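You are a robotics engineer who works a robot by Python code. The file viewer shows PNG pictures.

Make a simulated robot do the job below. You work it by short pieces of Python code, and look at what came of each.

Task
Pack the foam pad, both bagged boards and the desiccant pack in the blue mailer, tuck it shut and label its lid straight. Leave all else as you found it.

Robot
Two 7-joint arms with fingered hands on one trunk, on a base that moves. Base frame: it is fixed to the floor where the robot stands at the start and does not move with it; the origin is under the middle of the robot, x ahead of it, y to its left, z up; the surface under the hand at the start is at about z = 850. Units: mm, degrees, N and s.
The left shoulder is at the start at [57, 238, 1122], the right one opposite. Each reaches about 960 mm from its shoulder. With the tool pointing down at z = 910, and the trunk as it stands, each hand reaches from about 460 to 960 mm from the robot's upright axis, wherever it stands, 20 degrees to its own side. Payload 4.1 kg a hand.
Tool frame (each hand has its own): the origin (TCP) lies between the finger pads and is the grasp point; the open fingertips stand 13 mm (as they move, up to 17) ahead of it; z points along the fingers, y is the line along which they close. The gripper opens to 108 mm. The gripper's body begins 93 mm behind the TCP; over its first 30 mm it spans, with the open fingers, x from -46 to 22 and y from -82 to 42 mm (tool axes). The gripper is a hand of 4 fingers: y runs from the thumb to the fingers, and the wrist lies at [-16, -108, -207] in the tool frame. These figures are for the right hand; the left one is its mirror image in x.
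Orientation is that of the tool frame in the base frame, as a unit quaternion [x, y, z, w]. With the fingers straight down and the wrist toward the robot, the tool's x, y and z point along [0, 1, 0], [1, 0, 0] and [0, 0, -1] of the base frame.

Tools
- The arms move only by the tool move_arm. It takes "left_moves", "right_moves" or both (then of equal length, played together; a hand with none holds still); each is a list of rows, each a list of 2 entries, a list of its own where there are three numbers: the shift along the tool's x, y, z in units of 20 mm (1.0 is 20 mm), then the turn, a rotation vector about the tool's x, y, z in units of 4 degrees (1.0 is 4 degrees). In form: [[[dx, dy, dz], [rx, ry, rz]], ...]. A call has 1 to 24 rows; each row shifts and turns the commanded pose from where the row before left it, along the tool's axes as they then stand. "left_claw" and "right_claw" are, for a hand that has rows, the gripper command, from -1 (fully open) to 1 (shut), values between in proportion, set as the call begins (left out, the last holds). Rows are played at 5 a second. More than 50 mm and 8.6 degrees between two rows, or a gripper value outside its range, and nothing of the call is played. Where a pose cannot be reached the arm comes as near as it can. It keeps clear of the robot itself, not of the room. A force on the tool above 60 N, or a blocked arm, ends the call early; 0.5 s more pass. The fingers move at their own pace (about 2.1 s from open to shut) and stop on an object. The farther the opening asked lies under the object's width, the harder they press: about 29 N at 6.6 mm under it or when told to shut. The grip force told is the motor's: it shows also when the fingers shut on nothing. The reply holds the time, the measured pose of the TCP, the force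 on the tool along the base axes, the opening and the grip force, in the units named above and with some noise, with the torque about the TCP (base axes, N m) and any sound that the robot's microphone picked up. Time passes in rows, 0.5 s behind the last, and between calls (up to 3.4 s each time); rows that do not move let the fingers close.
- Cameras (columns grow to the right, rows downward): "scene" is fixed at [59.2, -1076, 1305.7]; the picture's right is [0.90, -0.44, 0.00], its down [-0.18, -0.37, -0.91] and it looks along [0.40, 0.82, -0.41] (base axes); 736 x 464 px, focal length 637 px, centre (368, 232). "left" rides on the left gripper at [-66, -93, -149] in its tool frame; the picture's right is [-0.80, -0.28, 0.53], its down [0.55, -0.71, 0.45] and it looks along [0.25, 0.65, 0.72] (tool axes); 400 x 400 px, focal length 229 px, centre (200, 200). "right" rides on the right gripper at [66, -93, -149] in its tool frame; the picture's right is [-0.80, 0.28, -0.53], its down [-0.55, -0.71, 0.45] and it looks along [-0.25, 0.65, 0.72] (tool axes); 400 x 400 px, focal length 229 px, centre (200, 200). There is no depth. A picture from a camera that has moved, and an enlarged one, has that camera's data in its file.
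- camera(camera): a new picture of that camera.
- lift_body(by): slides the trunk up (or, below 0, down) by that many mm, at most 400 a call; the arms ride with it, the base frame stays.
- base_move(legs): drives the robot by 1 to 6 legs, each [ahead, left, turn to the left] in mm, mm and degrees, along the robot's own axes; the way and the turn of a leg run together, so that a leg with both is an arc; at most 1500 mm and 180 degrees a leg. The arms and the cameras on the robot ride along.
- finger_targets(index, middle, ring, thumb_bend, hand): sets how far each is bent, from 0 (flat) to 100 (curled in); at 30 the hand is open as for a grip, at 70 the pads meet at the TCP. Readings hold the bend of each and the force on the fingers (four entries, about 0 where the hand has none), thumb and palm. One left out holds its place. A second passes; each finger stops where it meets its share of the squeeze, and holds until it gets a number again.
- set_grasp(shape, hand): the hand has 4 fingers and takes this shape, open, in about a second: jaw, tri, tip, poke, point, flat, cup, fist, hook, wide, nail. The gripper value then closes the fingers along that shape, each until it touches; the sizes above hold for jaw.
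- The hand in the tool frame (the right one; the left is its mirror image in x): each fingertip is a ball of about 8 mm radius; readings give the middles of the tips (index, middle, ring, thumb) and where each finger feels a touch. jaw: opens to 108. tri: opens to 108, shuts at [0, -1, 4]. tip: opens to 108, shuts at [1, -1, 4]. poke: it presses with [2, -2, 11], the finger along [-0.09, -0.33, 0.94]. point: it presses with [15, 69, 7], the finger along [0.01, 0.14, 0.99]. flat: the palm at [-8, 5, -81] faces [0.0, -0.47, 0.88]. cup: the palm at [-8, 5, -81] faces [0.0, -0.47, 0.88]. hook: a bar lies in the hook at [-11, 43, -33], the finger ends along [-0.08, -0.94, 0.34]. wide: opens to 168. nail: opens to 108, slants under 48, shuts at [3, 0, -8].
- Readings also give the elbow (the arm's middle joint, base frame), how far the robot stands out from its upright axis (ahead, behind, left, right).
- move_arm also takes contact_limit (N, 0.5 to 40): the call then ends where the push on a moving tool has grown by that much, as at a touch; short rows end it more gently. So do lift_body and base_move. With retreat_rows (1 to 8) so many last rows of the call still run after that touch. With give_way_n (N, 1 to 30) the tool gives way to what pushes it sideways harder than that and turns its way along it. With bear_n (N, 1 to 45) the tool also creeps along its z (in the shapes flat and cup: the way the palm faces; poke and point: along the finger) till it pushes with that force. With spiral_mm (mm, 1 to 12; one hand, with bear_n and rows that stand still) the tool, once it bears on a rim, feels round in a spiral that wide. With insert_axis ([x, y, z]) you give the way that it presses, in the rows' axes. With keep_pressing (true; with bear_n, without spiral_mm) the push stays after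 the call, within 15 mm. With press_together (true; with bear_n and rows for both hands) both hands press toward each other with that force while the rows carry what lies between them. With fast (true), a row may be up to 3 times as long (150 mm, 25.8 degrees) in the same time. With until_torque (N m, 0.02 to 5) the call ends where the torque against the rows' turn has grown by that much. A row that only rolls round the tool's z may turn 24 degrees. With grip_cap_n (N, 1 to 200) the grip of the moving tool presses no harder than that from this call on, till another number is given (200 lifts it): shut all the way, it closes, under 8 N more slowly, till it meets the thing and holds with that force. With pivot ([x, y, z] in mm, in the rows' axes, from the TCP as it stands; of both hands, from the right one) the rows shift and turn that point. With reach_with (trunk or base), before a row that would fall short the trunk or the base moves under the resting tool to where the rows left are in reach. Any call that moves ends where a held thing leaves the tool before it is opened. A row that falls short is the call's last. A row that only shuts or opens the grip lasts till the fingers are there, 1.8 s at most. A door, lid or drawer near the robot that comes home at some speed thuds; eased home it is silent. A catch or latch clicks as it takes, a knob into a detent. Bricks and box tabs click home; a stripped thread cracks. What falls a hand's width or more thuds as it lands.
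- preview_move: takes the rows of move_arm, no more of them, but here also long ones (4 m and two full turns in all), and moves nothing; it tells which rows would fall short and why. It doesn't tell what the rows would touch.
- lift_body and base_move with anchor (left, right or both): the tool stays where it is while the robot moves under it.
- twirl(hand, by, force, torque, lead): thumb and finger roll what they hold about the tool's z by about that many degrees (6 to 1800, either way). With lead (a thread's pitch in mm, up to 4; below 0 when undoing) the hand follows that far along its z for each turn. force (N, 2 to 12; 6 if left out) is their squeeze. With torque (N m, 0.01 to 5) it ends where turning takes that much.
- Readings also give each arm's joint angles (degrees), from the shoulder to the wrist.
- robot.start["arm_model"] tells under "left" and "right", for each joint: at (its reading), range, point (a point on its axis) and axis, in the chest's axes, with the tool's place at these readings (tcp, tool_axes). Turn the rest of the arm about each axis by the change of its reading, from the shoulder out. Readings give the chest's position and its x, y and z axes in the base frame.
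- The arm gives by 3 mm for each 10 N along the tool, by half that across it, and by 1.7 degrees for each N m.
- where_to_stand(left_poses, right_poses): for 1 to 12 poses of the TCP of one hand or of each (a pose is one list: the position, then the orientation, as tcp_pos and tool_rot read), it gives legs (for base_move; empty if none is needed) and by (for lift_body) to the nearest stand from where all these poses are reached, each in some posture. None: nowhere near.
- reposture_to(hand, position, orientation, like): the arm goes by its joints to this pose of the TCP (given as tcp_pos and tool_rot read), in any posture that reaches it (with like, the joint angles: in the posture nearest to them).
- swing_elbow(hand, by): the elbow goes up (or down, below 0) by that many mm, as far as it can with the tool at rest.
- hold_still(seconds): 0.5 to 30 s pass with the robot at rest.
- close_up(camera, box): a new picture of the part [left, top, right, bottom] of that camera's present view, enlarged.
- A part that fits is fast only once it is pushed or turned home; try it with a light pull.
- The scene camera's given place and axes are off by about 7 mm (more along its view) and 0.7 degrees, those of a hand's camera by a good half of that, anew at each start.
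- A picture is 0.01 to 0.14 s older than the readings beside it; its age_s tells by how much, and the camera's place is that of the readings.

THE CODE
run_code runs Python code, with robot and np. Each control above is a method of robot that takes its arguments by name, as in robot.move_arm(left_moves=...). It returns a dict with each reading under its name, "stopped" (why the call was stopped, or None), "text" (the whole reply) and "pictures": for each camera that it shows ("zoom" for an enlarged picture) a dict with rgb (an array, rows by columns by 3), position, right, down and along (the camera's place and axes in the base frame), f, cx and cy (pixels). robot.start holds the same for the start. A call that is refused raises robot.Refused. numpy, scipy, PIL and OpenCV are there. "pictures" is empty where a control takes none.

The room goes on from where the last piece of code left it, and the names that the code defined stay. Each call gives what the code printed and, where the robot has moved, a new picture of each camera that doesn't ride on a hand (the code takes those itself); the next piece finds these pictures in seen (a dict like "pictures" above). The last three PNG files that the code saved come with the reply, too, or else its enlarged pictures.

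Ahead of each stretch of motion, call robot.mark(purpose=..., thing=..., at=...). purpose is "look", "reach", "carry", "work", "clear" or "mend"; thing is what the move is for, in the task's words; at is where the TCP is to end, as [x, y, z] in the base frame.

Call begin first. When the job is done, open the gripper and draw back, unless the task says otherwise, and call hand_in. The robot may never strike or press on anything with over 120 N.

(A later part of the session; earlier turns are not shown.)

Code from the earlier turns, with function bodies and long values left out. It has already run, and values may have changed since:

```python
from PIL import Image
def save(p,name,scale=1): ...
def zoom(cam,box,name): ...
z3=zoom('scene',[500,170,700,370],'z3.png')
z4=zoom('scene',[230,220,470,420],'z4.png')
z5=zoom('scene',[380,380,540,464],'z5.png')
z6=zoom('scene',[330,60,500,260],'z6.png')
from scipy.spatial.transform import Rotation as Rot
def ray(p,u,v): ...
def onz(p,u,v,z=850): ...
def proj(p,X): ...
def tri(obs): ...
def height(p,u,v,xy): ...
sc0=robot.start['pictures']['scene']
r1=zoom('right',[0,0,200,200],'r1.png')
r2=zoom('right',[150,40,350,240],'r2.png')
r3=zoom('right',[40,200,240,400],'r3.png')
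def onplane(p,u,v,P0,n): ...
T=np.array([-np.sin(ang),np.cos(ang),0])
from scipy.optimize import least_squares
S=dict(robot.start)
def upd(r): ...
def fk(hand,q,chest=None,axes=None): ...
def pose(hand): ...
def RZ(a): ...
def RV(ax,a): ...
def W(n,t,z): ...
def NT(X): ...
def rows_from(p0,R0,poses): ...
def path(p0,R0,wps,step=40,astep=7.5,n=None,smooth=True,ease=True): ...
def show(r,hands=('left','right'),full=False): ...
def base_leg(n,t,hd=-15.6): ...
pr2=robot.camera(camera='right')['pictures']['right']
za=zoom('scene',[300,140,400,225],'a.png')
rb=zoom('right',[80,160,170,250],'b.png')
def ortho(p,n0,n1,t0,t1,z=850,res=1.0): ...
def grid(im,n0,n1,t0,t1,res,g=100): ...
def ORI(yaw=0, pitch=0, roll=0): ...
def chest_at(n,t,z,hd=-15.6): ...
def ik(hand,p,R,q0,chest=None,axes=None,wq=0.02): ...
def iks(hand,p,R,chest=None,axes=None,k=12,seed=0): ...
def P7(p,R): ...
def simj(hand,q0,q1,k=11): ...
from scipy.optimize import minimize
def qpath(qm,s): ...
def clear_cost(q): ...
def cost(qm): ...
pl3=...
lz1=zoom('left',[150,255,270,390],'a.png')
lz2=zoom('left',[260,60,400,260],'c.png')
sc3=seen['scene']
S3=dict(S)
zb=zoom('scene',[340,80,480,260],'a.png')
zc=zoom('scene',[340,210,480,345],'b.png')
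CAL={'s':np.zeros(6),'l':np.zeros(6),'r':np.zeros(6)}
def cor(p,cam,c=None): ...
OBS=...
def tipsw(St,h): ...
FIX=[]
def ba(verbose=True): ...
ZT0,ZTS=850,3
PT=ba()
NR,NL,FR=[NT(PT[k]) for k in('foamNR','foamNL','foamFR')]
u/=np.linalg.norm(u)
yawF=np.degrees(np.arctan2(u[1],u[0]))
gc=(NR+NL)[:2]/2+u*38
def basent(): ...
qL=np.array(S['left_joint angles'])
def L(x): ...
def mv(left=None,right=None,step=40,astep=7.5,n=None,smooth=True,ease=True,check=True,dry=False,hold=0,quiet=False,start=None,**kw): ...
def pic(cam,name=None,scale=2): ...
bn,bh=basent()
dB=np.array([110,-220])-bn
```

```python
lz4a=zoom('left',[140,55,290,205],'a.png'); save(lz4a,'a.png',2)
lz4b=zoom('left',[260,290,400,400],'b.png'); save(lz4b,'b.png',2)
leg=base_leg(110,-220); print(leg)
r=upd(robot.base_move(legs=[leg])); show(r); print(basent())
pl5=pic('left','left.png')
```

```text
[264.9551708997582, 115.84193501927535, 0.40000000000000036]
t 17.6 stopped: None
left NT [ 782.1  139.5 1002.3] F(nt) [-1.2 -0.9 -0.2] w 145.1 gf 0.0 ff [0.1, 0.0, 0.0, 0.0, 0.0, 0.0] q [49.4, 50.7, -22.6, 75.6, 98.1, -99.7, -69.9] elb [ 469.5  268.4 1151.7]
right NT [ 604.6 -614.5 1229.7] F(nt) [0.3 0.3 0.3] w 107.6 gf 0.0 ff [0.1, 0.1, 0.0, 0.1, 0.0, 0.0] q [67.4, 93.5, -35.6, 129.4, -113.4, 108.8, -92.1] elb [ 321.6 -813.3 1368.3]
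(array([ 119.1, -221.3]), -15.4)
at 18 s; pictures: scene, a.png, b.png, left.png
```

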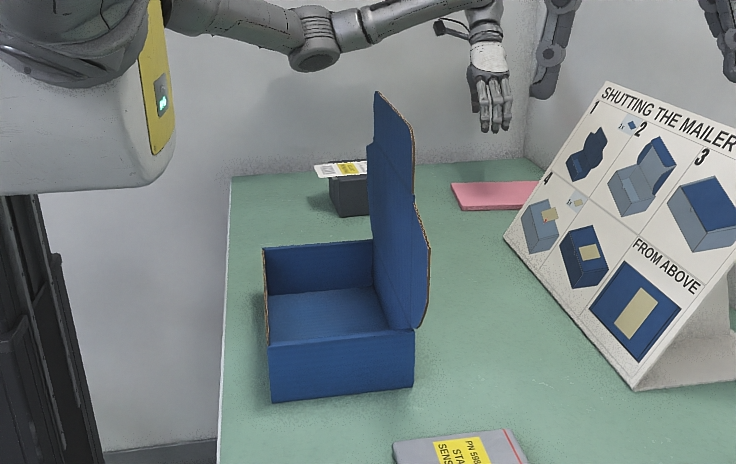

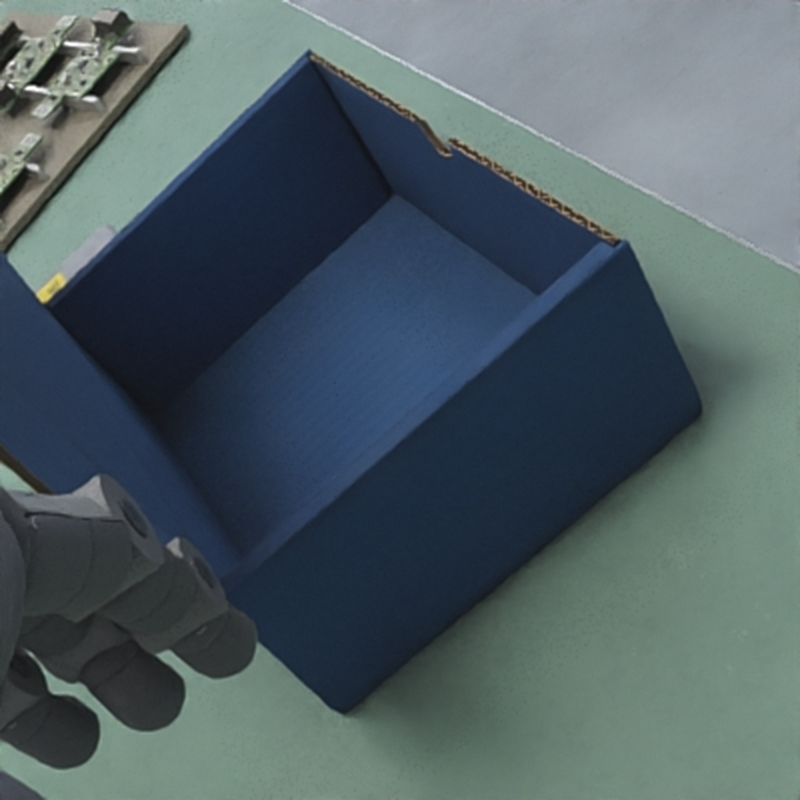

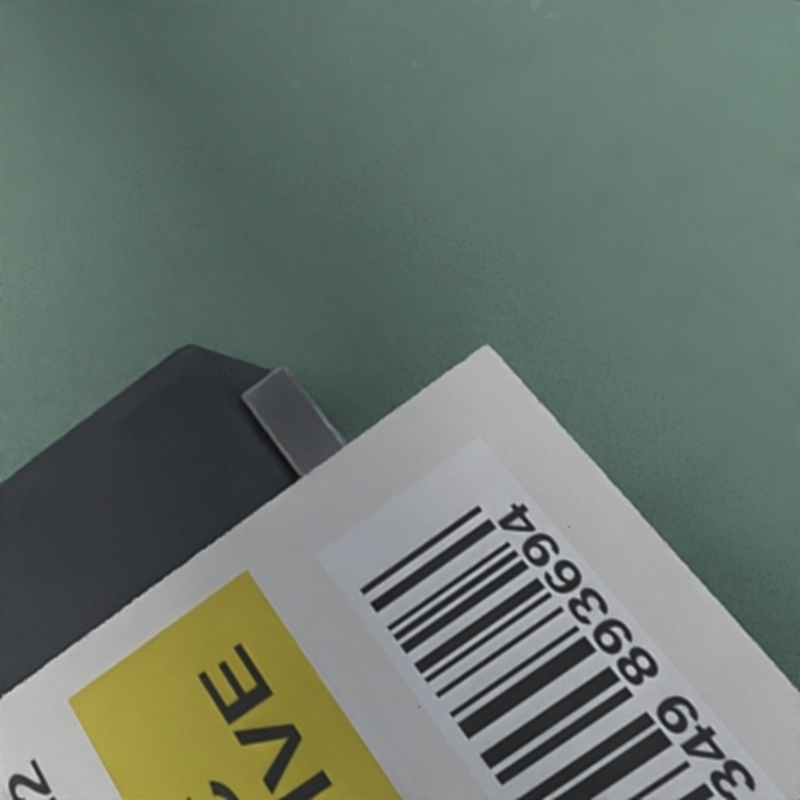

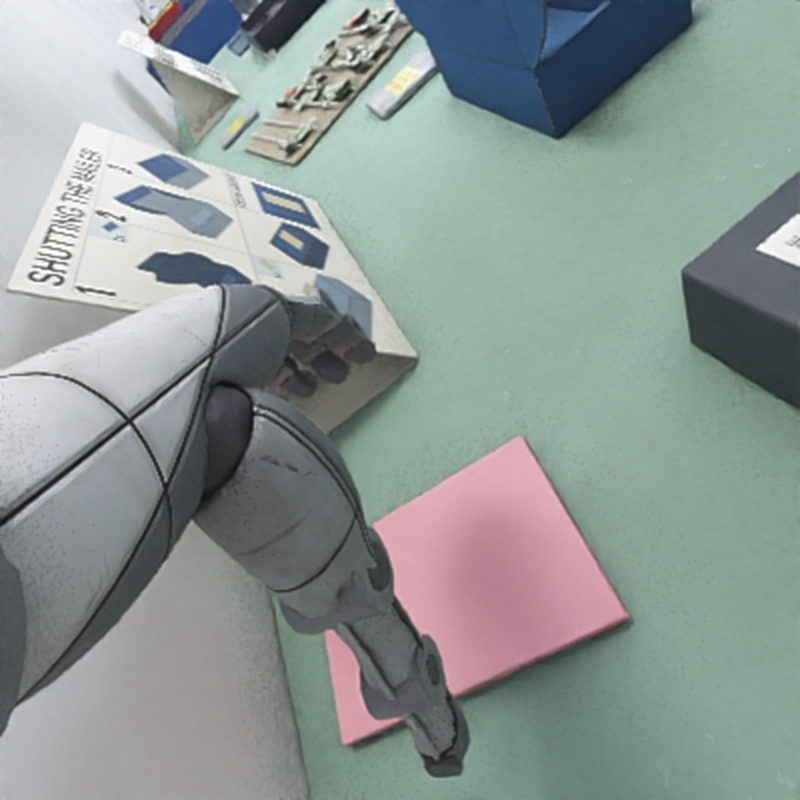

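```python
S5=dict(S)
lz5=zoom('left',[160,205,330,385],'a.png'); save(lz5,'a.png',2)
zd=zoom('scene',[430,40,560,220],'b.png')
ze=zoom('scene',[490,0,736,110],'c.png')
print(proj(cor(zd,'s'),tipsw(S,'left')),proj(cor(ze,'s'),tipsw(S,'right')),proj(cor(lz5,'l'),tipsw(S,'left'))*2,proj(cor(pl5,'l'),tipsw(S,'left'))*2)
print(proj(cor(lz5,'l'),[PT[k] for k in('foamNR','foamNL')])*2)
```

```text
[[340.1 226.9]
 [367.  228.3]
 [393.9 222.1]
 [317.1 175.7]] [[745.8 192.9]
 [735.6 207.7]
 [726.4 194.6]
 [151.9 260.3]] [[ 115.  -136.4]
 [  55.1  -85.5]
 [ -16.7  -51.4]
 [ 286.1  727.4]] [[361.8 348.6]
 [334.8 371.5]
 [302.5 386.9]
 [438.7 737.2]]
[[477.7  74.8]
 [712.4 487.1]]
at 18 s; pictures: a.png, b.png, c.png
```

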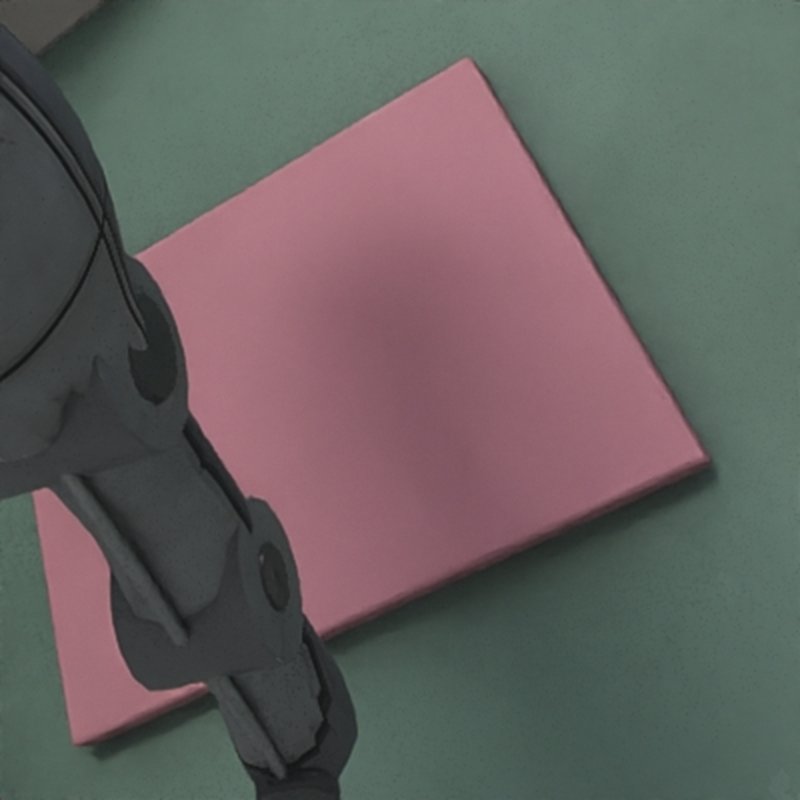

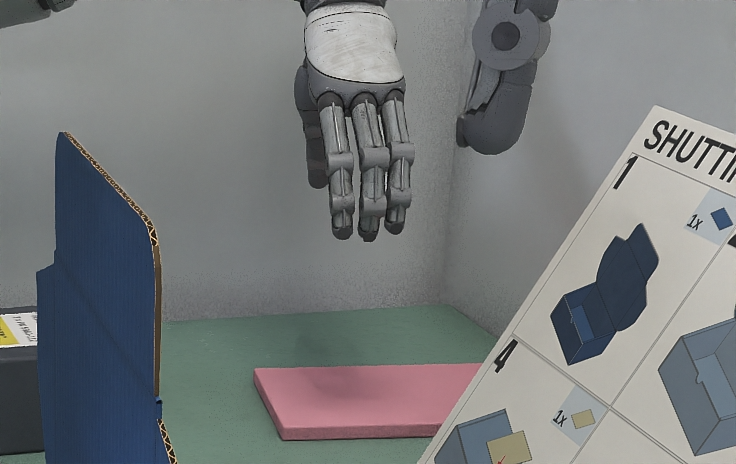

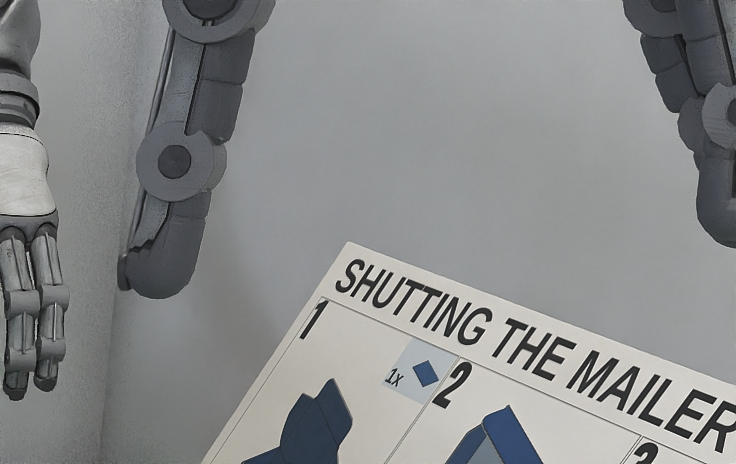

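```python
OBS['foamNR'][1].append(('l',lz5,469/2,58/2)); OBS['foamNL'][1].append(('l',lz5,710/2,461/2))
OBS['foamFL']=(None,[('l',lz5,73/2,744/2),('r',r1,300,141)])
OBS['foamNLb']=(850,[('l',lz5,706/2,470/2)]); del OBS['foamNLb']
OBS['boxFRt'][1].append(('l',lz4a,308/2,51/2))
OBS['boxFLt']=(None,[('s',z4,164,66),('l',lz4a,627/2,240/2)])
OBS['boxFLb']=(850,[('l',lz4a,704/2,410/2)])
OBS['boxBLb']=(850,[('l',lz4a,343/2,716/2),('l',pl5,557/2,138/2),('l',lz2,617/2,645/2)])
OBS['labNR']=(None,[('s',za,200,208),('l',lz4b,488/2,345/2)])
OBS['labY1']=(None,[('s',za,331,191),('l',lz4b,248/2,571/2)])
OBS['labY2']=(None,[('s',za,421,183),('l',lz4b,69/2,698/2)])
OBS['cardBL'][1].append(('l',pl5,418/2,360/2)); OBS['cardTL'][1].append(('l',pl5,8/2,290/2)); OBS['cardTL'][1].append(('s',ze,348,242))
tl=tipsw(S5,'left'); trr=tipsw(S5,'right')
FIX=[('s',zd,341,228,tl[0],1.5),('s',zd,368,230,tl[1],1.5),('s',zd,394,223,tl[2],1.5),('s',ze,160,266,trr[3],1.5),
     ('l',pl5,360/2,348/2,tl[0],1.5),('l',pl5,333/2,369/2,tl[1],1.5),('l',pl5,301/2,383/2,tl[2],1.5)]
t0=tipsw(robot.start,'right')
FIX+=[('r',r2,113,298,t0[0],1.5),('r',r2,143,319,t0[1],1.5)]
PT=ba()
```

```text
{'s': [np.float64(-1.28), np.float64(-5.78), np.float64(10.42), np.float64(0.68), np.float64(0.09), np.float64(0.68)], 'l': [np.float64(-0.34), np.float64(0.5), np.float64(-5.58), np.float64(0.55), np.float64(0.01), np.float64(0.06)], 'r': [np.float64(-0.49), np.float64(2.21), np.float64(3.09), np.float64(-0.13), np.float64(0.07), np.float64(-0.02)]} zt 851.3846120128775
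cardBL [758.9 -69.6 851.2] [ 0.3 -0.3 -0.1 -0.4  1.  -0.2  0.7  0. ]
cardTL [ 908.3  -73.2 1113.5] [-0.  -0.1  0.3  0.7 -0.5  0.1 -0.8  0.4 -0.5  0.1]
cardTR [ 891.9 -491.6 1115.3] [ 0.2  0.2  0.1 -0.2]
foamNR [729.2  69.6 860.8] [-0.   0.1  1.6 -0.2  1.   0. ]
foamNRb [729.7  68.2 850.9] [-0.3 -0.7  0.2  0.4 -0.4 -0.3]
foamNL [747.1 196.7 860.7] [-0.7  0.2 -0.1 -0.2 -0.6  0.1]
foamFR [926.2  43.4 859.9] [-0.1  0.2 -0.8 -0.5]
dispNRb [497.1  82.  851.7] [0.4 0.1 0.2 0.4]
labNL [460.1 176.4 925.9] [-0.3  0.2 -0.2 -0.2]
dispFRt [602.4  85.5 924.6] [ 0. -0.  0.  0.]
dispFRb [603.2  85.  851.3] [-0.4  1.3 -1.4 -0.4]
b1y1 [ 497.7 -536.5  862.5] [ 0.1 -0.1 -0.   0.1]
b1y2 [ 545.1 -537.8  861.9] [-0.2  0.2  0.1 -0.3]
boxFRb [ 344.7 -430.4  851.2] [ 0.1 -0.4  0.3  0.7]
boxFRt [ 345.6 -430.3  926. ] [ 0.2 -0.3 -0.2  1.1 -0.1  0.1]
boxBRt [ 505.2 -432.8  924.3] [-0.3  0.3  0.6 -2.4]
boxBRb [ 504.3 -434.8  851.5] [ 0.   0.2 -0.3 -0.4]
wingRtip [ 501.4 -485.5 1048.9] [-0.3  0.3  0.5 -1.2]
wingRlow [ 502.  -485.4  991.5] [ 0.1 -0.1 -0.1  0.3]
lidRtop [ 504.7 -419.9 1078.9] [ 0.3 -0.4 -0.5  1.1]
wingLtip [ 508.9 -133.4 1049.6] [-0.1  0.5 -0.4  0.1 -0.6 -1. ]
wingLlow [ 508.2 -132.6  994.7] [-0.  -0.7  0.8 -0. ]
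lidLtop [ 506.8 -197.7 1079. ] [ 0.1 -0.1  0.1  0.1]
hingeL [ 507.5 -187.3  925.1] [ 0.1  0.3 -0.3  0.1]
fromTL [ 799.5 -354.9  942.9] [-0.2  0.2  0.9 -1.5]
fromBL [ 760.2 -354.4  876. ] [ 0.1  0.1 -0.8 -0.  -0.  -0.2]
foamFL [944.3 167.9 860.1] [-0.3 -0.  -0.5  0.1]
boxFLt [ 348.4 -184.2  925.5] [-0.2 -0.1 -0.1  0.1]
boxFLb [ 348.3 -184.5  851.4] [ 0. -0.]
boxBLb [ 507.3 -184.6  851.9] [ 0.3  0.5  2.5  2.4  0.5 -1.2]
labNR [463.3  99.6 925.8] [ 0.3 -0.   0.2 -0.1]
labY1 [508.5 105.7 926.5] [-0.1  0.  -0.   0. ]
labY2 [539.8 106.6 926.8] [ 0.1 -0.   0.1 -0. ]
fix33  [ 1.2 -0.1]
fix34  [ 1.1 -0.6]
fix35  [ 1.7 -0. ]
fix36  [ 0.3 -0.8]
fix37  [ 0.  -0.2]
fix38  [0.1 0.8]
fix39  [-0.   1.5]
fix40  [-0.3 -0.9]
fix41  [-0.3 -0.4]
at 18 s; pictures: none, as the robot has not moved
```

```python
NR,NL,FL=[NT(PT[k]) for k in('foamNR','foamNL','foamFL')]
yawF=-8.2; u=np.array([np.cos(np.radians(yawF)),np.sin(np.radians(yawF))]); gc=(NR+NL)[:2]/2+u*38
RF=ORI(yawF-90)
robot.mark(purpose='reach',thing='foam pad',at=L(W(*gc,857)))
r=mv(left=[(W(*gc,875),RF)],left_claw=-0.64)
print(S['left_fingertips'],S['left_grip_width'],S['left_bend']); print(NT(tipsw(S,'left')))
pl6=pic('left','left.png')
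zd=zoom('scene',[430,130,560,220],'b.png')
Image.fromarray(grid(ortho(cor(pl6,'l'),700,900,20,240,z=860.7,res=0.25),700,900,20,240,0.25,20)).save('o.png')
```

```text
t 19.7 stopped: None
  > left joints allow a turn about the tool's z of: [110.0, -280.0]
left NT [774.2 126.5 876.5] F(nt) [-0.2  0.5  0.1] w 137.0 gf 0.1 ff [0.0, 0.0, 0.1, 0.0, 0.0, 0.0] q [43.1, 44.4, -26.0, 69.6, 91.6, -92.3, -79.9] elb [ 457.6  247.6 1096.8]
[[-9.0, 77.0, -6.0], [10.2, 78.0, -5.2], [27.3, 76.9, -8.7], [8.7, -76.7, -5.2]] 137.0 [23.0, 23.0, 21.0, 0.0]
[[754.5  51.5 882.6]
 [773.4  47.8 881.9]
 [790.5  46.5 885.4]
 [793.6 201.2 881.6]]
at 20 s; pictures: scene, left.png, b.png, o.png
```

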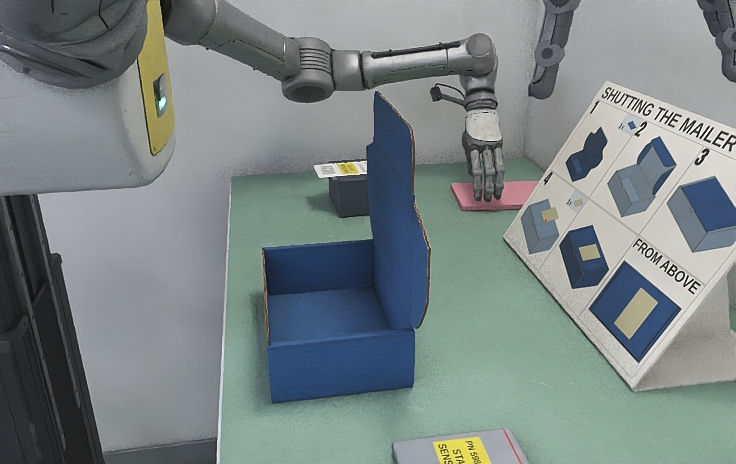

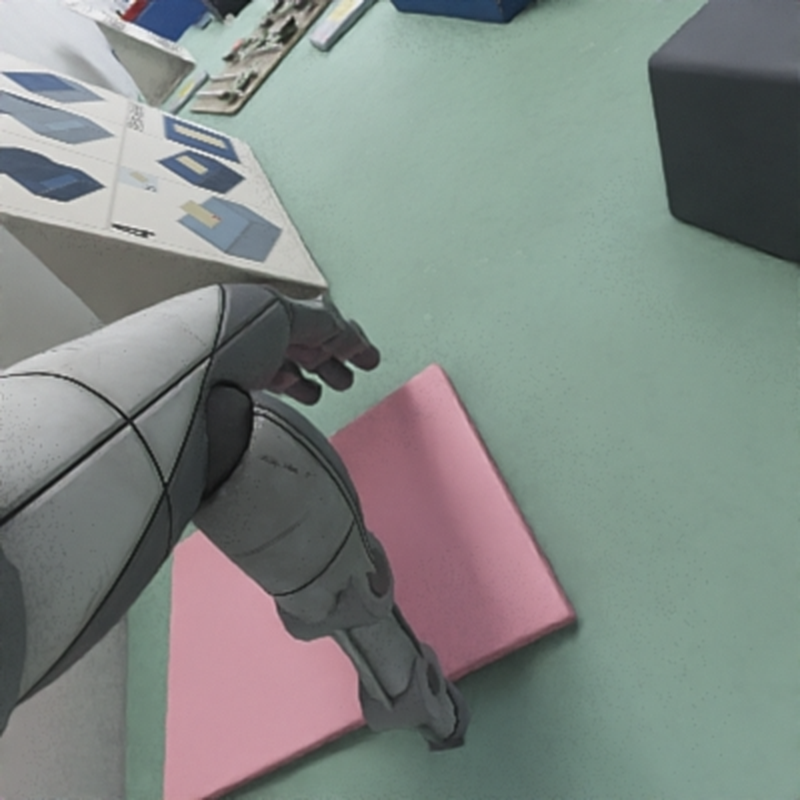

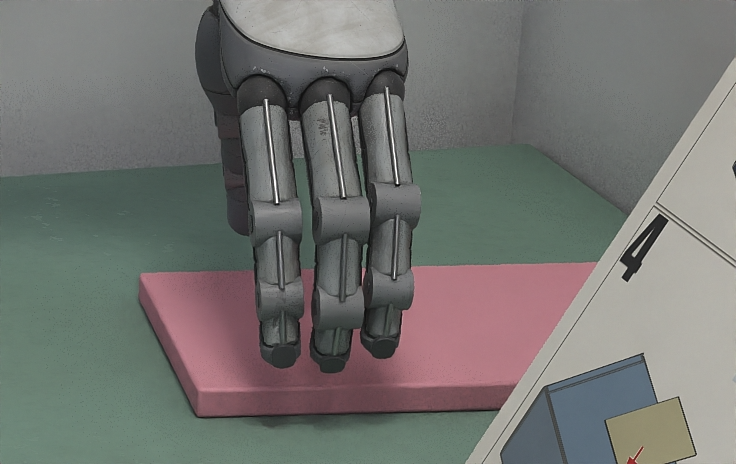

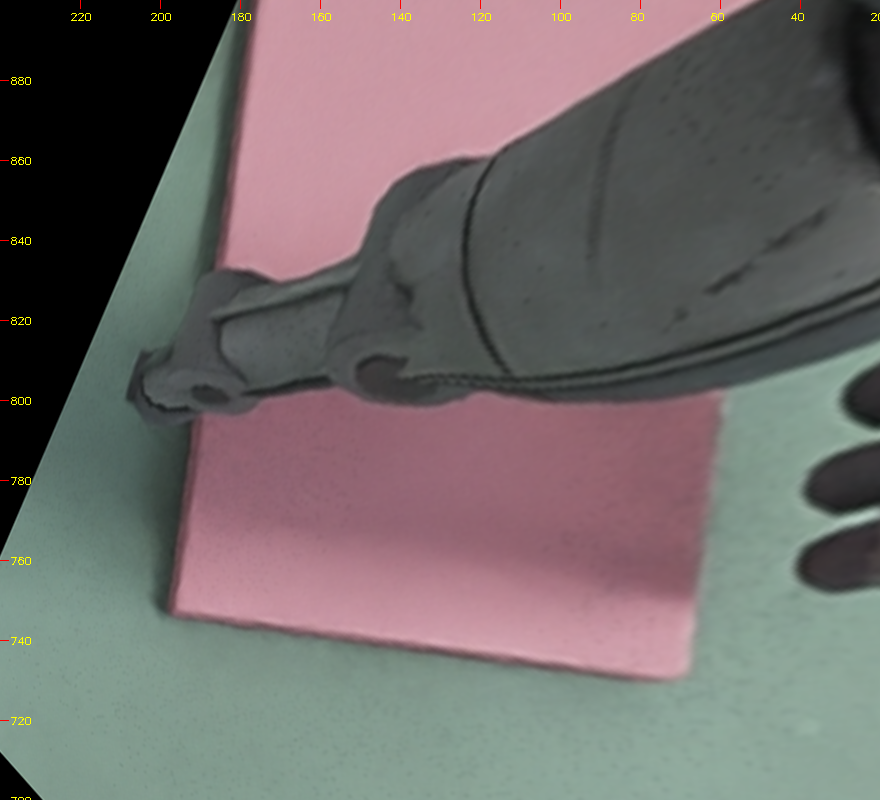

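```python
p,R=pose('left')
r=mv(left=[(np.array([*(p+T*1.0)[:2],851.5]),R)],n=4,ease=False,contact_limit=3); print(NT(tipsw(S,'left')))
```

```text
t 21.5 stopped: stopped in row 4 (left hand): the force on the tool changed by as much as was asked; the commanded pose now lies on the row's line, as far along as the tool got
  > left joints allow a turn about the tool's z of: [100.0, -270.0]
  > stopped in row 4 (left hand): the force on the tool changed by as much as was asked; the commanded pose now lies on the row's line, as far along as the tool got
left NT [775.2 130.  853.9] F(nt) [-0.5 -0.4  0.9] w 138.5 gf 0.1 ff [0.1, 0.7, 0.0, 0.1, 0.4, 0.1] q [42.7, 42.9, -26.6, 66.3, 90.5, -91.1, -82.8] elb [ 460.   237.8 1086.2]
[[755.5  55.  860.2]
 [774.4  51.3 859.4]
 [791.5  50.  862.9]
 [795.3 205.3 858.9]]
at 22 s; pictures: scene
```

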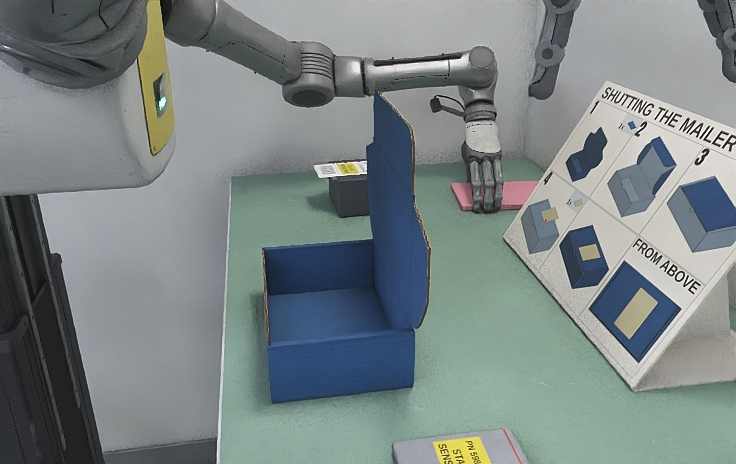

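```python
Z=[[0,0,0],[0,0,0]]
r=upd(robot.move_arm(left_moves=[Z]*6,left_claw=-0.2,grip_cap_n=6,bear_n=2)); show(r,['left']); print(NT(tipsw(S,'left')),S['left_fingertips'])
print([l for l in r['text'].split('\n') if 'touch' in l])
pl7=pic('left','left.png'); zd=zoom('scene',[440,160,540,225],'b.png')
```

```text
t 23.1 stopped: None
  > left joints allow a turn about the tool's z of: [100.0, -270.0]
left NT [775.1 128.7 856.2] F(nt) [-0.2 -1.7  2.7] w 129.1 gf 6.0 ff [5.2, 2.1, 1.0, 0.0, 5.5, 0.0] q [42.9, 43.0, -26.3, 66.3, 90.9, -91.5, -82.7] elb [ 462.9  236.4 1090.2]
[[756.1  60.6 857.2]
 [773.7  57.  857.7]
 [792.6  56.6 861. ]
 [794.4 200.8 859.8]] [[-9.2, 70.1, -0.3], [8.8, 71.2, -0.8], [27.6, 68.9, -4.1], [8.8, -74.1, -4.3]]
['left_touch: [[-9.6, 62.4, -4.0], [11.9, 73.7, 8.0], [28.1, 62.9, -3.7], [8.4, -66.6, -6.4]]']
at 23 s; pictures: scene, left.png, b.png
```

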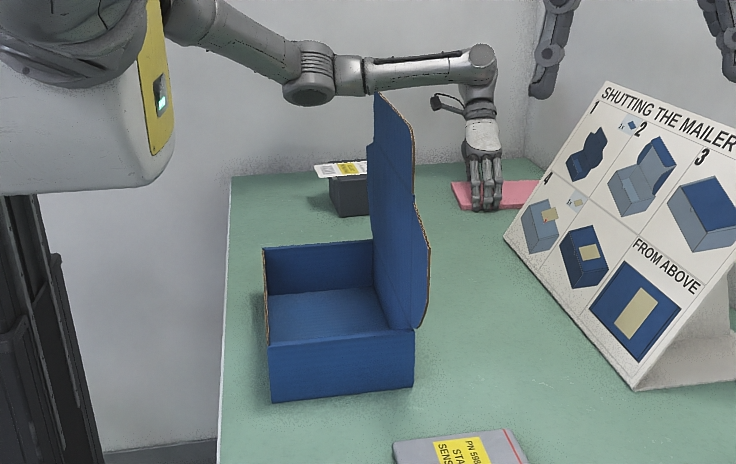

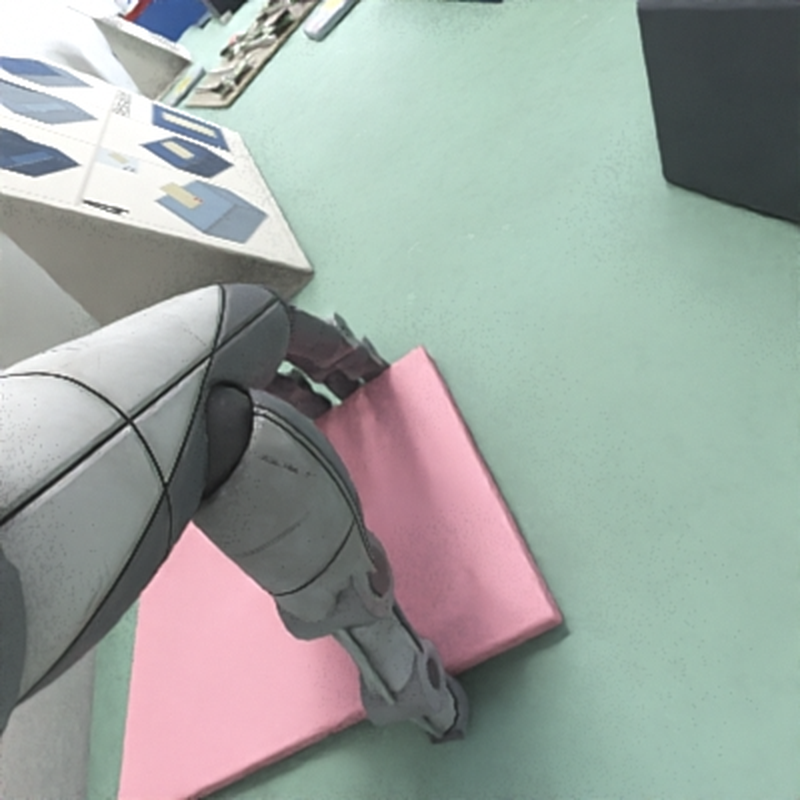

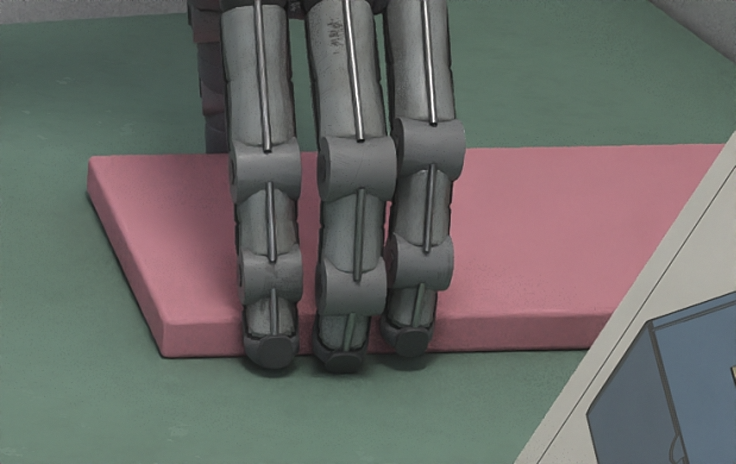

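```python
p,R=pose('left')
robot.mark(purpose='carry',thing='foam pad',at=L(W(425,-365,935)))
rows=rows_from(p,R,[(p+[0,0,dz],R) for dz in (4,12,26,46,72,100,120,130)])
r=upd(robot.move_arm(left_moves=rows)); show(r,['left']); print(S['left_fingertips'])
print([l for l in r['text'].split('\n') if 'touch' in l])
pl8=pic('left','left.png'); zd=zoom('scene',[420,80,580,200],'b.png'); S8=dict(S)
```

```text
t 25.3 stopped: None
  > left joints allow a turn about the tool's z of: [110.0, -150.0]
left NT [776.1 127.4 986.7] F(nt) [-0.5 -0.4 -0.7] w 128.1 gf 6.6 ff [4.8, 1.6, 1.5, 0.0, 8.0, 0.1] q [47.3, 49.3, -21.7, 77.5, 96.5, -99.4, -70.0] elb [ 463.5  261.8 1137. ]
[[-9.2, 70.1, -0.3], [8.2, 70.7, -0.6], [28.1, 69.9, -3.8], [9.4, -72.7, -4.0]]
['left_touch: [[-9.8, 64.0, -4.1], [8.9, 64.4, -0.7], [27.8, 64.1, -4.9], [8.0, -66.4, -7.0]]']
at 25 s; pictures: scene, left.png, b.png
```

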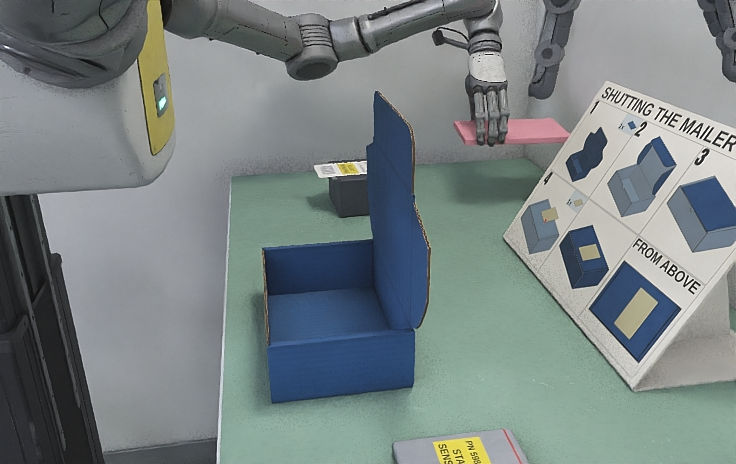

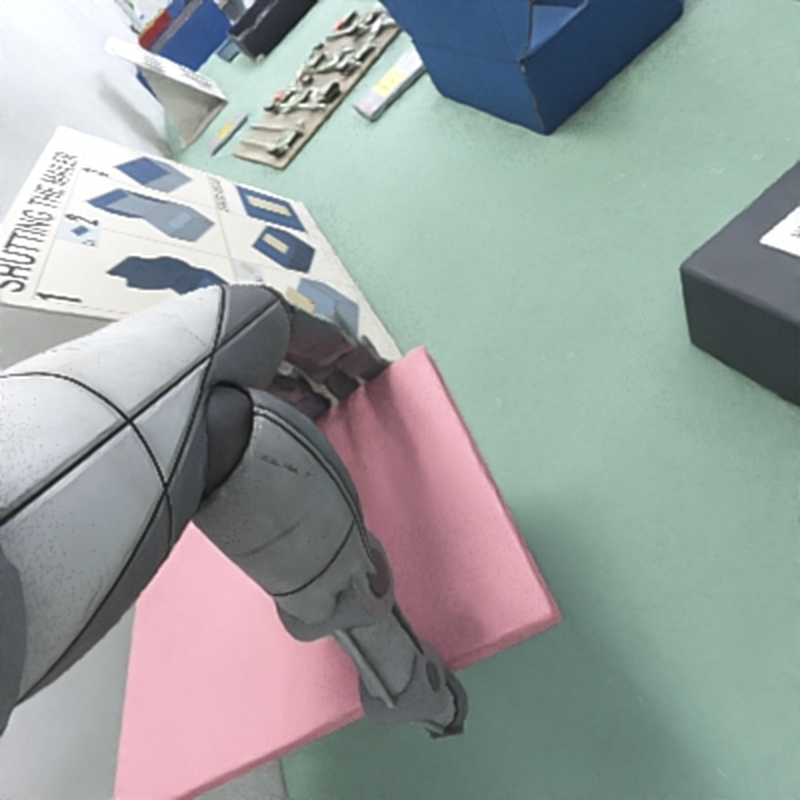

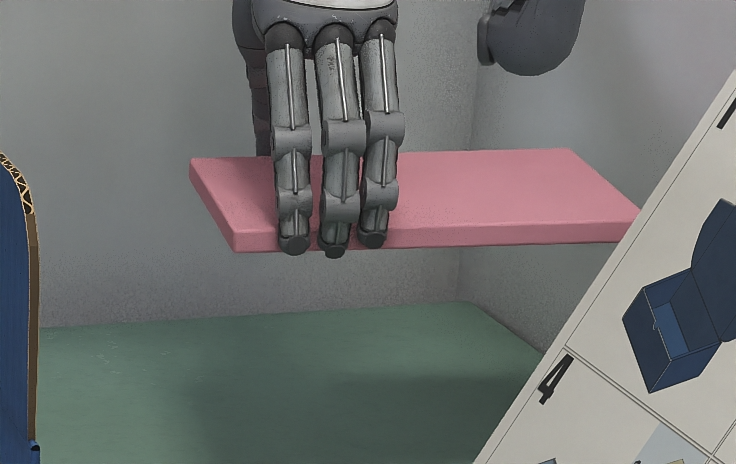

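```python
def fit_rect(obs,dims,p0,R0,extra=()):
    # obs: (corrected pic,u,v,local point)
    def res(x):
        R=R0*Rot.from_rotvec(x[3:]); out=[]
        for q,u,v,loc in obs:
            P=x[:3]+R.apply(loc); d=np.linalg.norm(P-q['position']); out+=list((proj(q,P)-[u,v])/q['f']*d)
        return np.array(out)
    s=least_squares(res,np.r_[p0,0,0,0]); return s.x[:3],R0*Rot.from_rotvec(s.x[3:]),s.fun
p,R=pose('left'); a,b=99.7,64.2
zs=cor(zd,'s'); lc=cor(pl8,'l')
obs=[(zs,190,158,[-a,-b,0]),(zs,233,234,[-a,b,0]),(zs,568,148,[a,-b,0]),(zs,641,210,[a,b,0]),(lc,421/2,347/2,[-a,b,0]),(lc,561/2,617/2,[-a,-b,0])]
pc,Rc,e=fit_rect(obs,None,p+R.apply([60,0,-5]),R); print(e)
foam_p=R.inv().apply(pc-p); foam_R=R.inv()*Rc; print(foam_p,np.degrees(foam_R.as_rotvec()))
r=upd(robot.base_move(legs=[base_leg(-130,-310)])); show(r); print(basent())
mv(left=[(W(430,10,1000),ORI(-50,5)),(W(390,-90,1005),ORI(-8,12)),(W(392,-250,1005),ORI(0,12)),(W(400,-365,1000),ORI(0,12))],step=35,astep=6.5,dry=True)
```

```text
[-1.7  1.3 -0.7 -1.6 -0.8 -1.5  3.9  1.8  1.2 -0.8 -0.2  0.8]
[61.8 -4.7 -5. ] [0.9 1.2 0.1]
t 27.3 stopped: stopped in leg 1: the held thing left the tool; the commanded pose is now the measured one
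  > stopped in leg 1: the held thing left the tool; the commanded pose is now the measured one
left NT [745.3 119.5 989.2] F(nt) [-0.8  0.4  1.5] w 101.0 gf 5.4 ff [0.0, 0.0, 0.0, 0.0, 0.1, 0.1] q [46.7, 49.7, -21.4, 78.7, 96.8, -99.3, -69.5] elb [ 435.9  257.4 1134.4]
right NT [ 570.9 -625.5 1234.4] F(nt) [-0.6  0.3  0.6] w 107.9 gf 0.1 ff [0.0, 0.0, 0.0, 0.0, 0.0, 0.0] q [67.4, 94.2, -35.2, 129.9, -112.8, 108.7, -91.9] elb [ 288.6 -817.2 1370.7]
(array([  90.9, -228.8]), -15.4)
Traceback (most recent call last):
  File "code29", line 16, in <module>
    mv(left=[(W(430,10,1000),ORI(-50,5)),(W(390,-90,1005),ORI(-8,12)),(W(392,-250,1005),ORI(0,12)),(W(400,-365,1000),ORI(0,12))],step=35,astep=6.5,dry=True)
    ~~^^^^^^^^^^^^^^^^^^^^^^^^^^^^^^^^^^^^^^^^^^^^^^^^^^^^^^^^^^^^^^^^^^^^^^^^^^^^^^^^^^^^^^^^^^^^^^^^^^^^^^^^^^^^^^^^^^^^^^^^^^^^^^^^^^^^^^^^^^^^^^^^^^^^^^
  File "code21", line 15, in mv
    if k>24: raise Exception('too many rows %d'%k)
             ^^^^^^^^^^^^^^^^^^^^^^^^^^^^^^^^^^^^^
Exception: too many rows 25
at 27 s; pictures: scene
```

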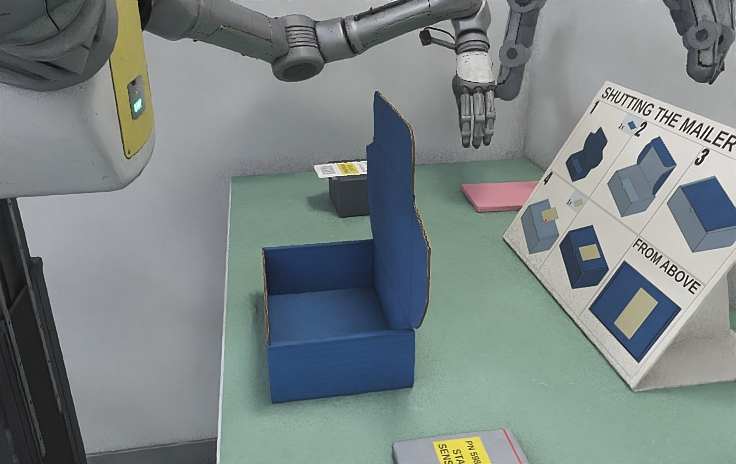

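```python
print(S['left_fingertips'],S['left_bend'])
pl9=pic('left','left.png'); zd=zoom('scene',[440,160,560,230],'b.png')
bx=(700,1000,-20,280)
Image.fromarray(grid(ortho(cor(pl9,'l'),*bx,z=860.7,res=0.35),*bx,0.35,20)).save('o.png')
```

```text
[[-8.8, 53.2, 5.2], [10.0, 55.8, 3.7], [27.1, 58.4, -0.1], [6.6, -49.4, 5.2]] [35.0, 34.0, 33.0, 32.0]
at 27 s; pictures: left.png, b.png, o.png
```

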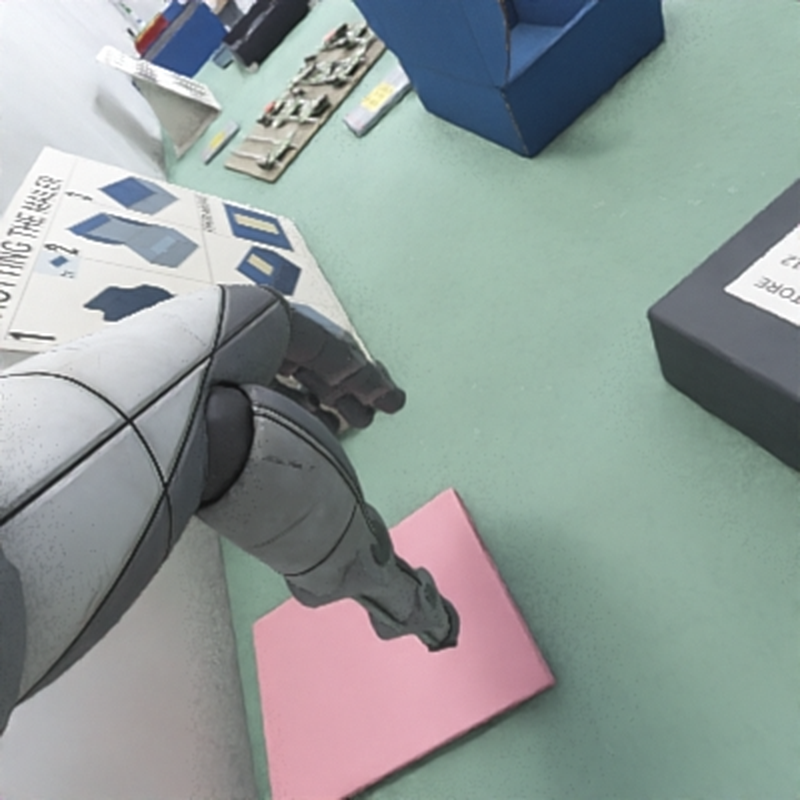

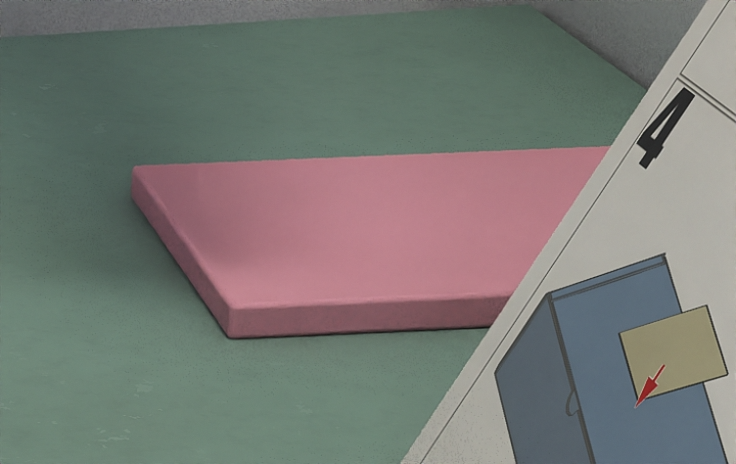

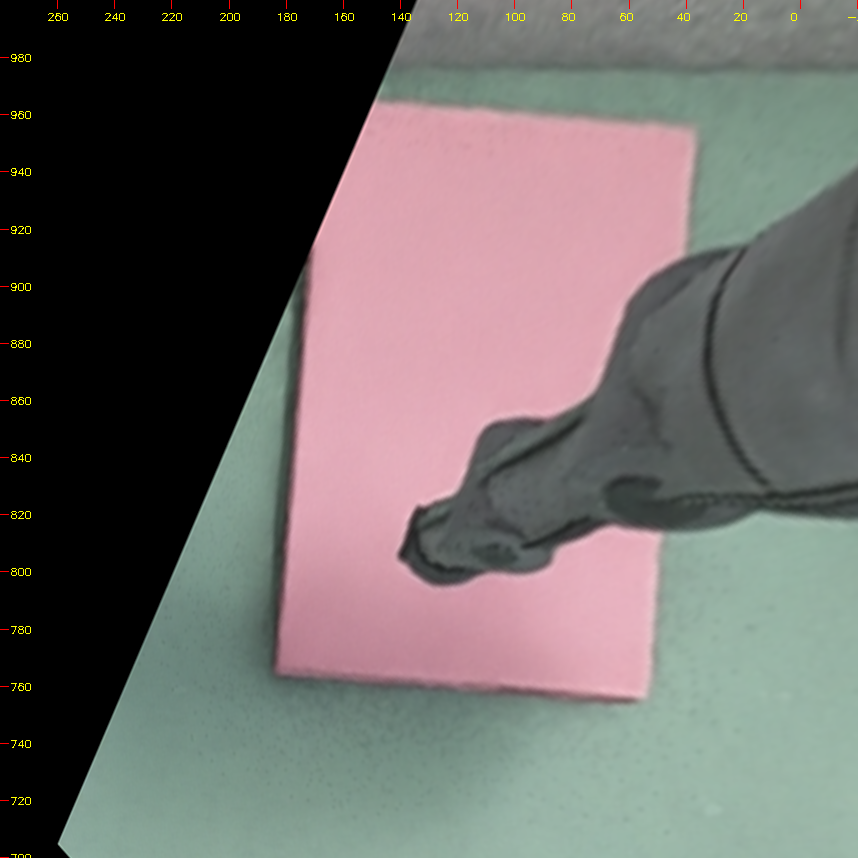

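```python
lc=cor(pl9,'l'); zs=cor(zd,'s')
NR=NT(tri([(lc,454/2,488/2),(zs,230,308)])[0]); NL=NT(tri([(lc,556/2,682/2),(zs,133,167)])[0]); FR=NT(onz(lc,253/2,624/2,860.7)); print(NR,NL,FR)
yawF=-4.8; u=np.array([np.cos(np.radians(yawF)),np.sin(np.radians(yawF))]); gc=(NR+NL)[:2]/2+u*34; print(gc)
RF=ORI(yawF-90)
robot.mark(purpose='mend',thing='foam pad',at=L(W(*gc,855)))
mv(left=[(W(*gc,930),RF),(W(*gc,852),RF)],step=20,dry=True)
r=mv(left=[(W(gc[0]-8,gc[1],925),RF),(W(*gc,868),RF)],step=20,left_claw=-0.66)
print(NT(tipsw(S,'left')))
```

```text
[755.   55.2 860.4] [765.6 183.4 860.9] [954.5  36.5 860.7]
[794.2 116.5]
9 rows every row is in reach
left fingertips at the last pose, as now bent (base frame): [[772.0, -149.0, 843.0], [789.0, -159.0, 845.0], [804.0, -167.0, 849.0], [822.0, -59.0, 844.0]]
t 30.1 stopped: None
  > left joints allow a turn about the tool's z of: [10.0, -230.0]
left NT [797.5 114.  864.7] F(nt) [0.3 0.5 0.4] w 139.2 gf 0.1 ff [0.0, 0.1, 0.0, 0.0, 0.0, 0.1] q [50.8, 38.3, -26.8, 52.1, 87.8, -91.1, -85.6] elb [ 475.9  192.1 1112.7]
[[782.6  37.4 870.1]
 [801.   36.6 870.6]
 [819.6  33.9 875.1]
 [813.1 189.4 870.8]]
at 30 s; pictures: scene
```

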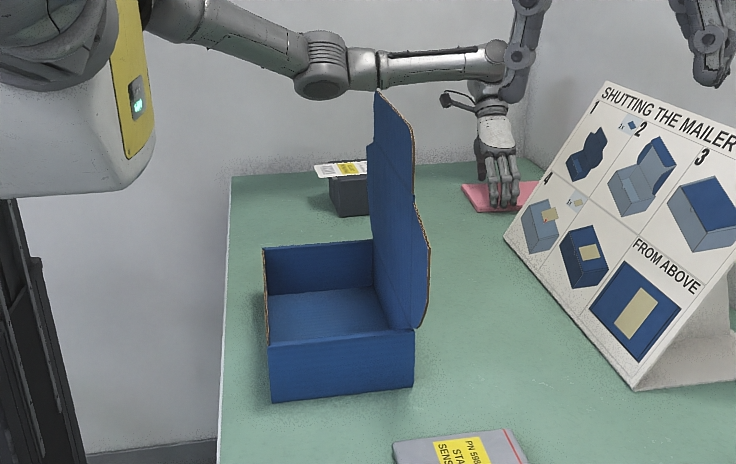

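```python
p,R=pose('left')
r=mv(left=[(p+T*2.2+[0,0,-3],R),(np.array([*(p+T*2.2)[:2],851.0]),R)],n=4,ease=False,contact_limit=3); print(NT(tipsw(S,'left')))
if NT(tipsw(S,'left'))[:,2].min()<861.5 and NT(tipsw(S,'left'))[3,2]<862:
    r=upd(robot.move_arm(left_moves=[Z]*5,left_claw=-0.42,grip_cap_n=4,bear_n=2)); show(r,['left']); print(NT(tipsw(S,'left')),S['left_fingertips'],S['left_bend'])
    print([l for l in r['text'].split('\n') if 'touch' in l])
pl10=pic('left','left.png')
```

```text
t 31.4 stopped: None
  > left joints allow a turn about the tool's z of: [10.0, -230.0]
left NT [796.9 118.2 852.2] F(nt) [0.5 0.5 3.1] w 139.3 gf 0.0 ff [0.1, 2.0, 0.0, 0.0, 0.7, 0.0] q [51.1, 37.4, -27.0, 49.0, 87.4, -90.4, -88.1] elb [ 479.2  186.8 1111.3]
[[781.9  41.7 857.7]
 [800.3  40.9 858.3]
 [818.9  38.2 862.8]
 [811.8 195.3 858.9]]
t 32.9 stopped: None
  > left joints allow a turn about the tool's z of: [10.0, -230.0]
left NT [796.6 118.4 856.2] F(nt) [ 0.5 -0.2  4.3] w 132.2 gf 4.6 ff [3.2, 2.3, 1.6, 0.0, 3.5, 0.1] q [51.1, 37.6, -26.8, 49.3, 87.7, -90.7, -87.9] elb [ 477.6  187.2 1111.6]
[[781.6  49.1 856.8]
 [801.   46.  858.7]
 [818.7  47.6 859.6]
 [811.5 191.7 859.3]] [[-9.2, 70.3, -0.2], [10.4, 71.8, -2.1], [27.9, 68.7, -3.0], [8.7, -74.3, -3.5]] [26.0, 25.0, 26.0, 2.0]
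['left_touch: [[-8.7, 63.9, -5.0], [11.0, 74.9, 5.9], [28.3, 63.5, -5.0], [8.0, -67.4, -7.9]]']
at 33 s; pictures: scene, left.png
```

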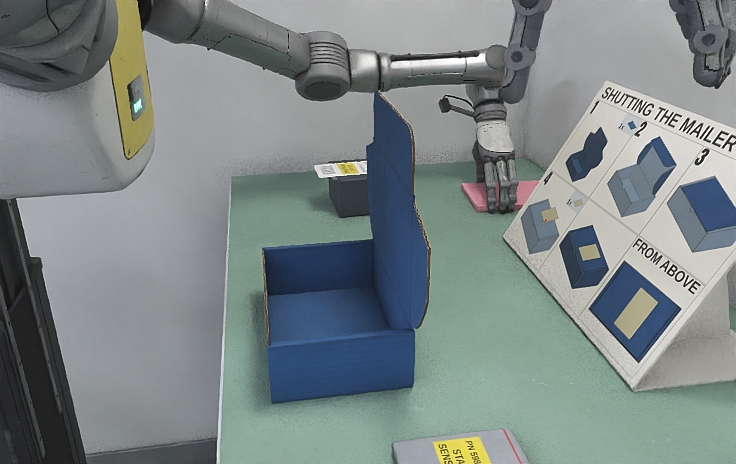

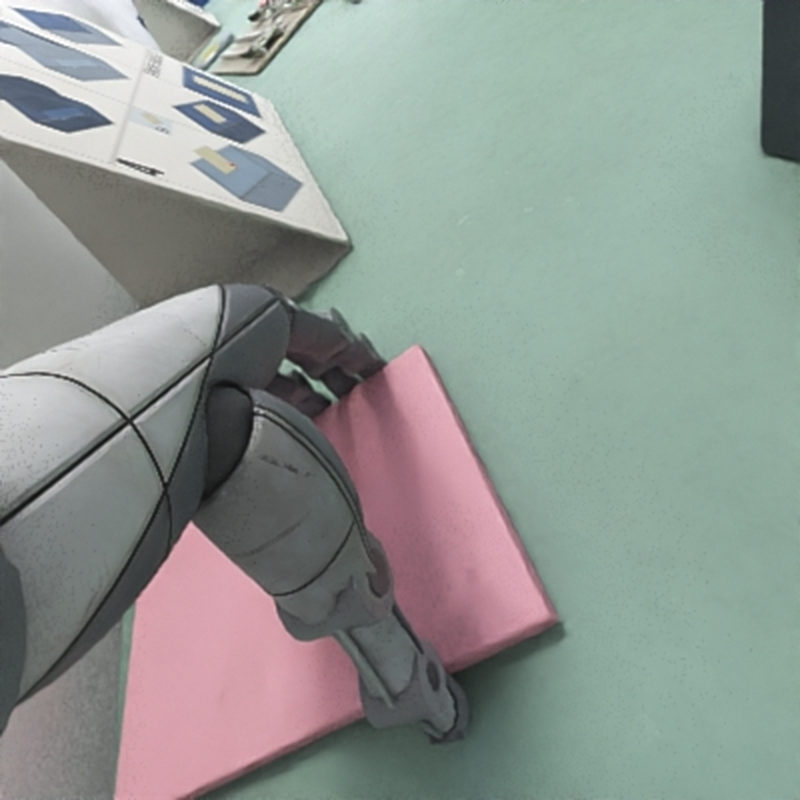

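```python
def poly_pts(P,k=12):
    P=np.array(P,float); return np.vstack([np.linspace(P[i],P[(i+1)%len(P)],k) for i in range(len(P))])
bodyT=np.vstack([poly_pts([(-38,-68),(161,-68),(161,62),(-38,62)],20),poly_pts([(-22,60),(40,60),(40,88),(-22,88)],6),poly_pts([(-4,-86),(22,-86),(22,-60),(-4,-60)],4)])
OB={'card':(755,985,-490,-66),'disp':(495,605,82,205),'box':(344,508,-435,-184),'wing':(500,512,-185,-150),'wall':(985,1100,-2000,400)}
def dist_rect(P,r): return np.hypot(np.maximum(np.maximum(r[0]-P[:,0],P[:,0]-r[1]),0),np.maximum(np.maximum(r[2]-P[:,1],P[:,1]-r[3]),0)).min()
def body(n,t,yaw):
    a=np.radians(yaw); y=np.array([np.cos(a),np.sin(a)]); x=np.array([-np.sin(a),np.cos(a)]); return np.array([n,t])+bodyT[:,:1]*x+bodyT[:,1:]*y
def clr(wp):
    out={k:1e9 for k in OB}
    for a,b in zip(wp[:-1],wp[1:]):
        for s in np.linspace(0,1,25):
            P=body(*(np.array(a)*(1-s)+np.array(b)*s))
            for k in OB: out[k]=min(out[k],dist_rect(P,OB[k]))
    return out
def f(x):
    n1,t1,yw,n2,t2=x; c=clr([(797,118,-95),(n1,t1,yw),(n2,t2,yw),(320,t2,yw)]); c['wall']+=20
    return -min(c.values())+0.3*max(t2-t1+110,0)
o=minimize(f,[730,90,-72,665,-35],method='Nelder-Mead',options=dict(maxfev=500)); print(o.x,o.fun)
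n1,t1,yw,n2,t2=o.x; print(clr([(797,118,-95),(n1,t1,yw),(n2,t2,yw),(320,t2,yw)]))
```

```text
[730.  90. -72. 665. -35.] 0.0
{'card': np.float64(0.0), 'disp': np.float64(2.5764207975630313), 'box': np.float64(58.50865268977765), 'wing': np.float64(24.53539604626778), 'wall': np.float64(21.686063100388196)}
at 33 s; pictures: none, as the robot has not moved
```

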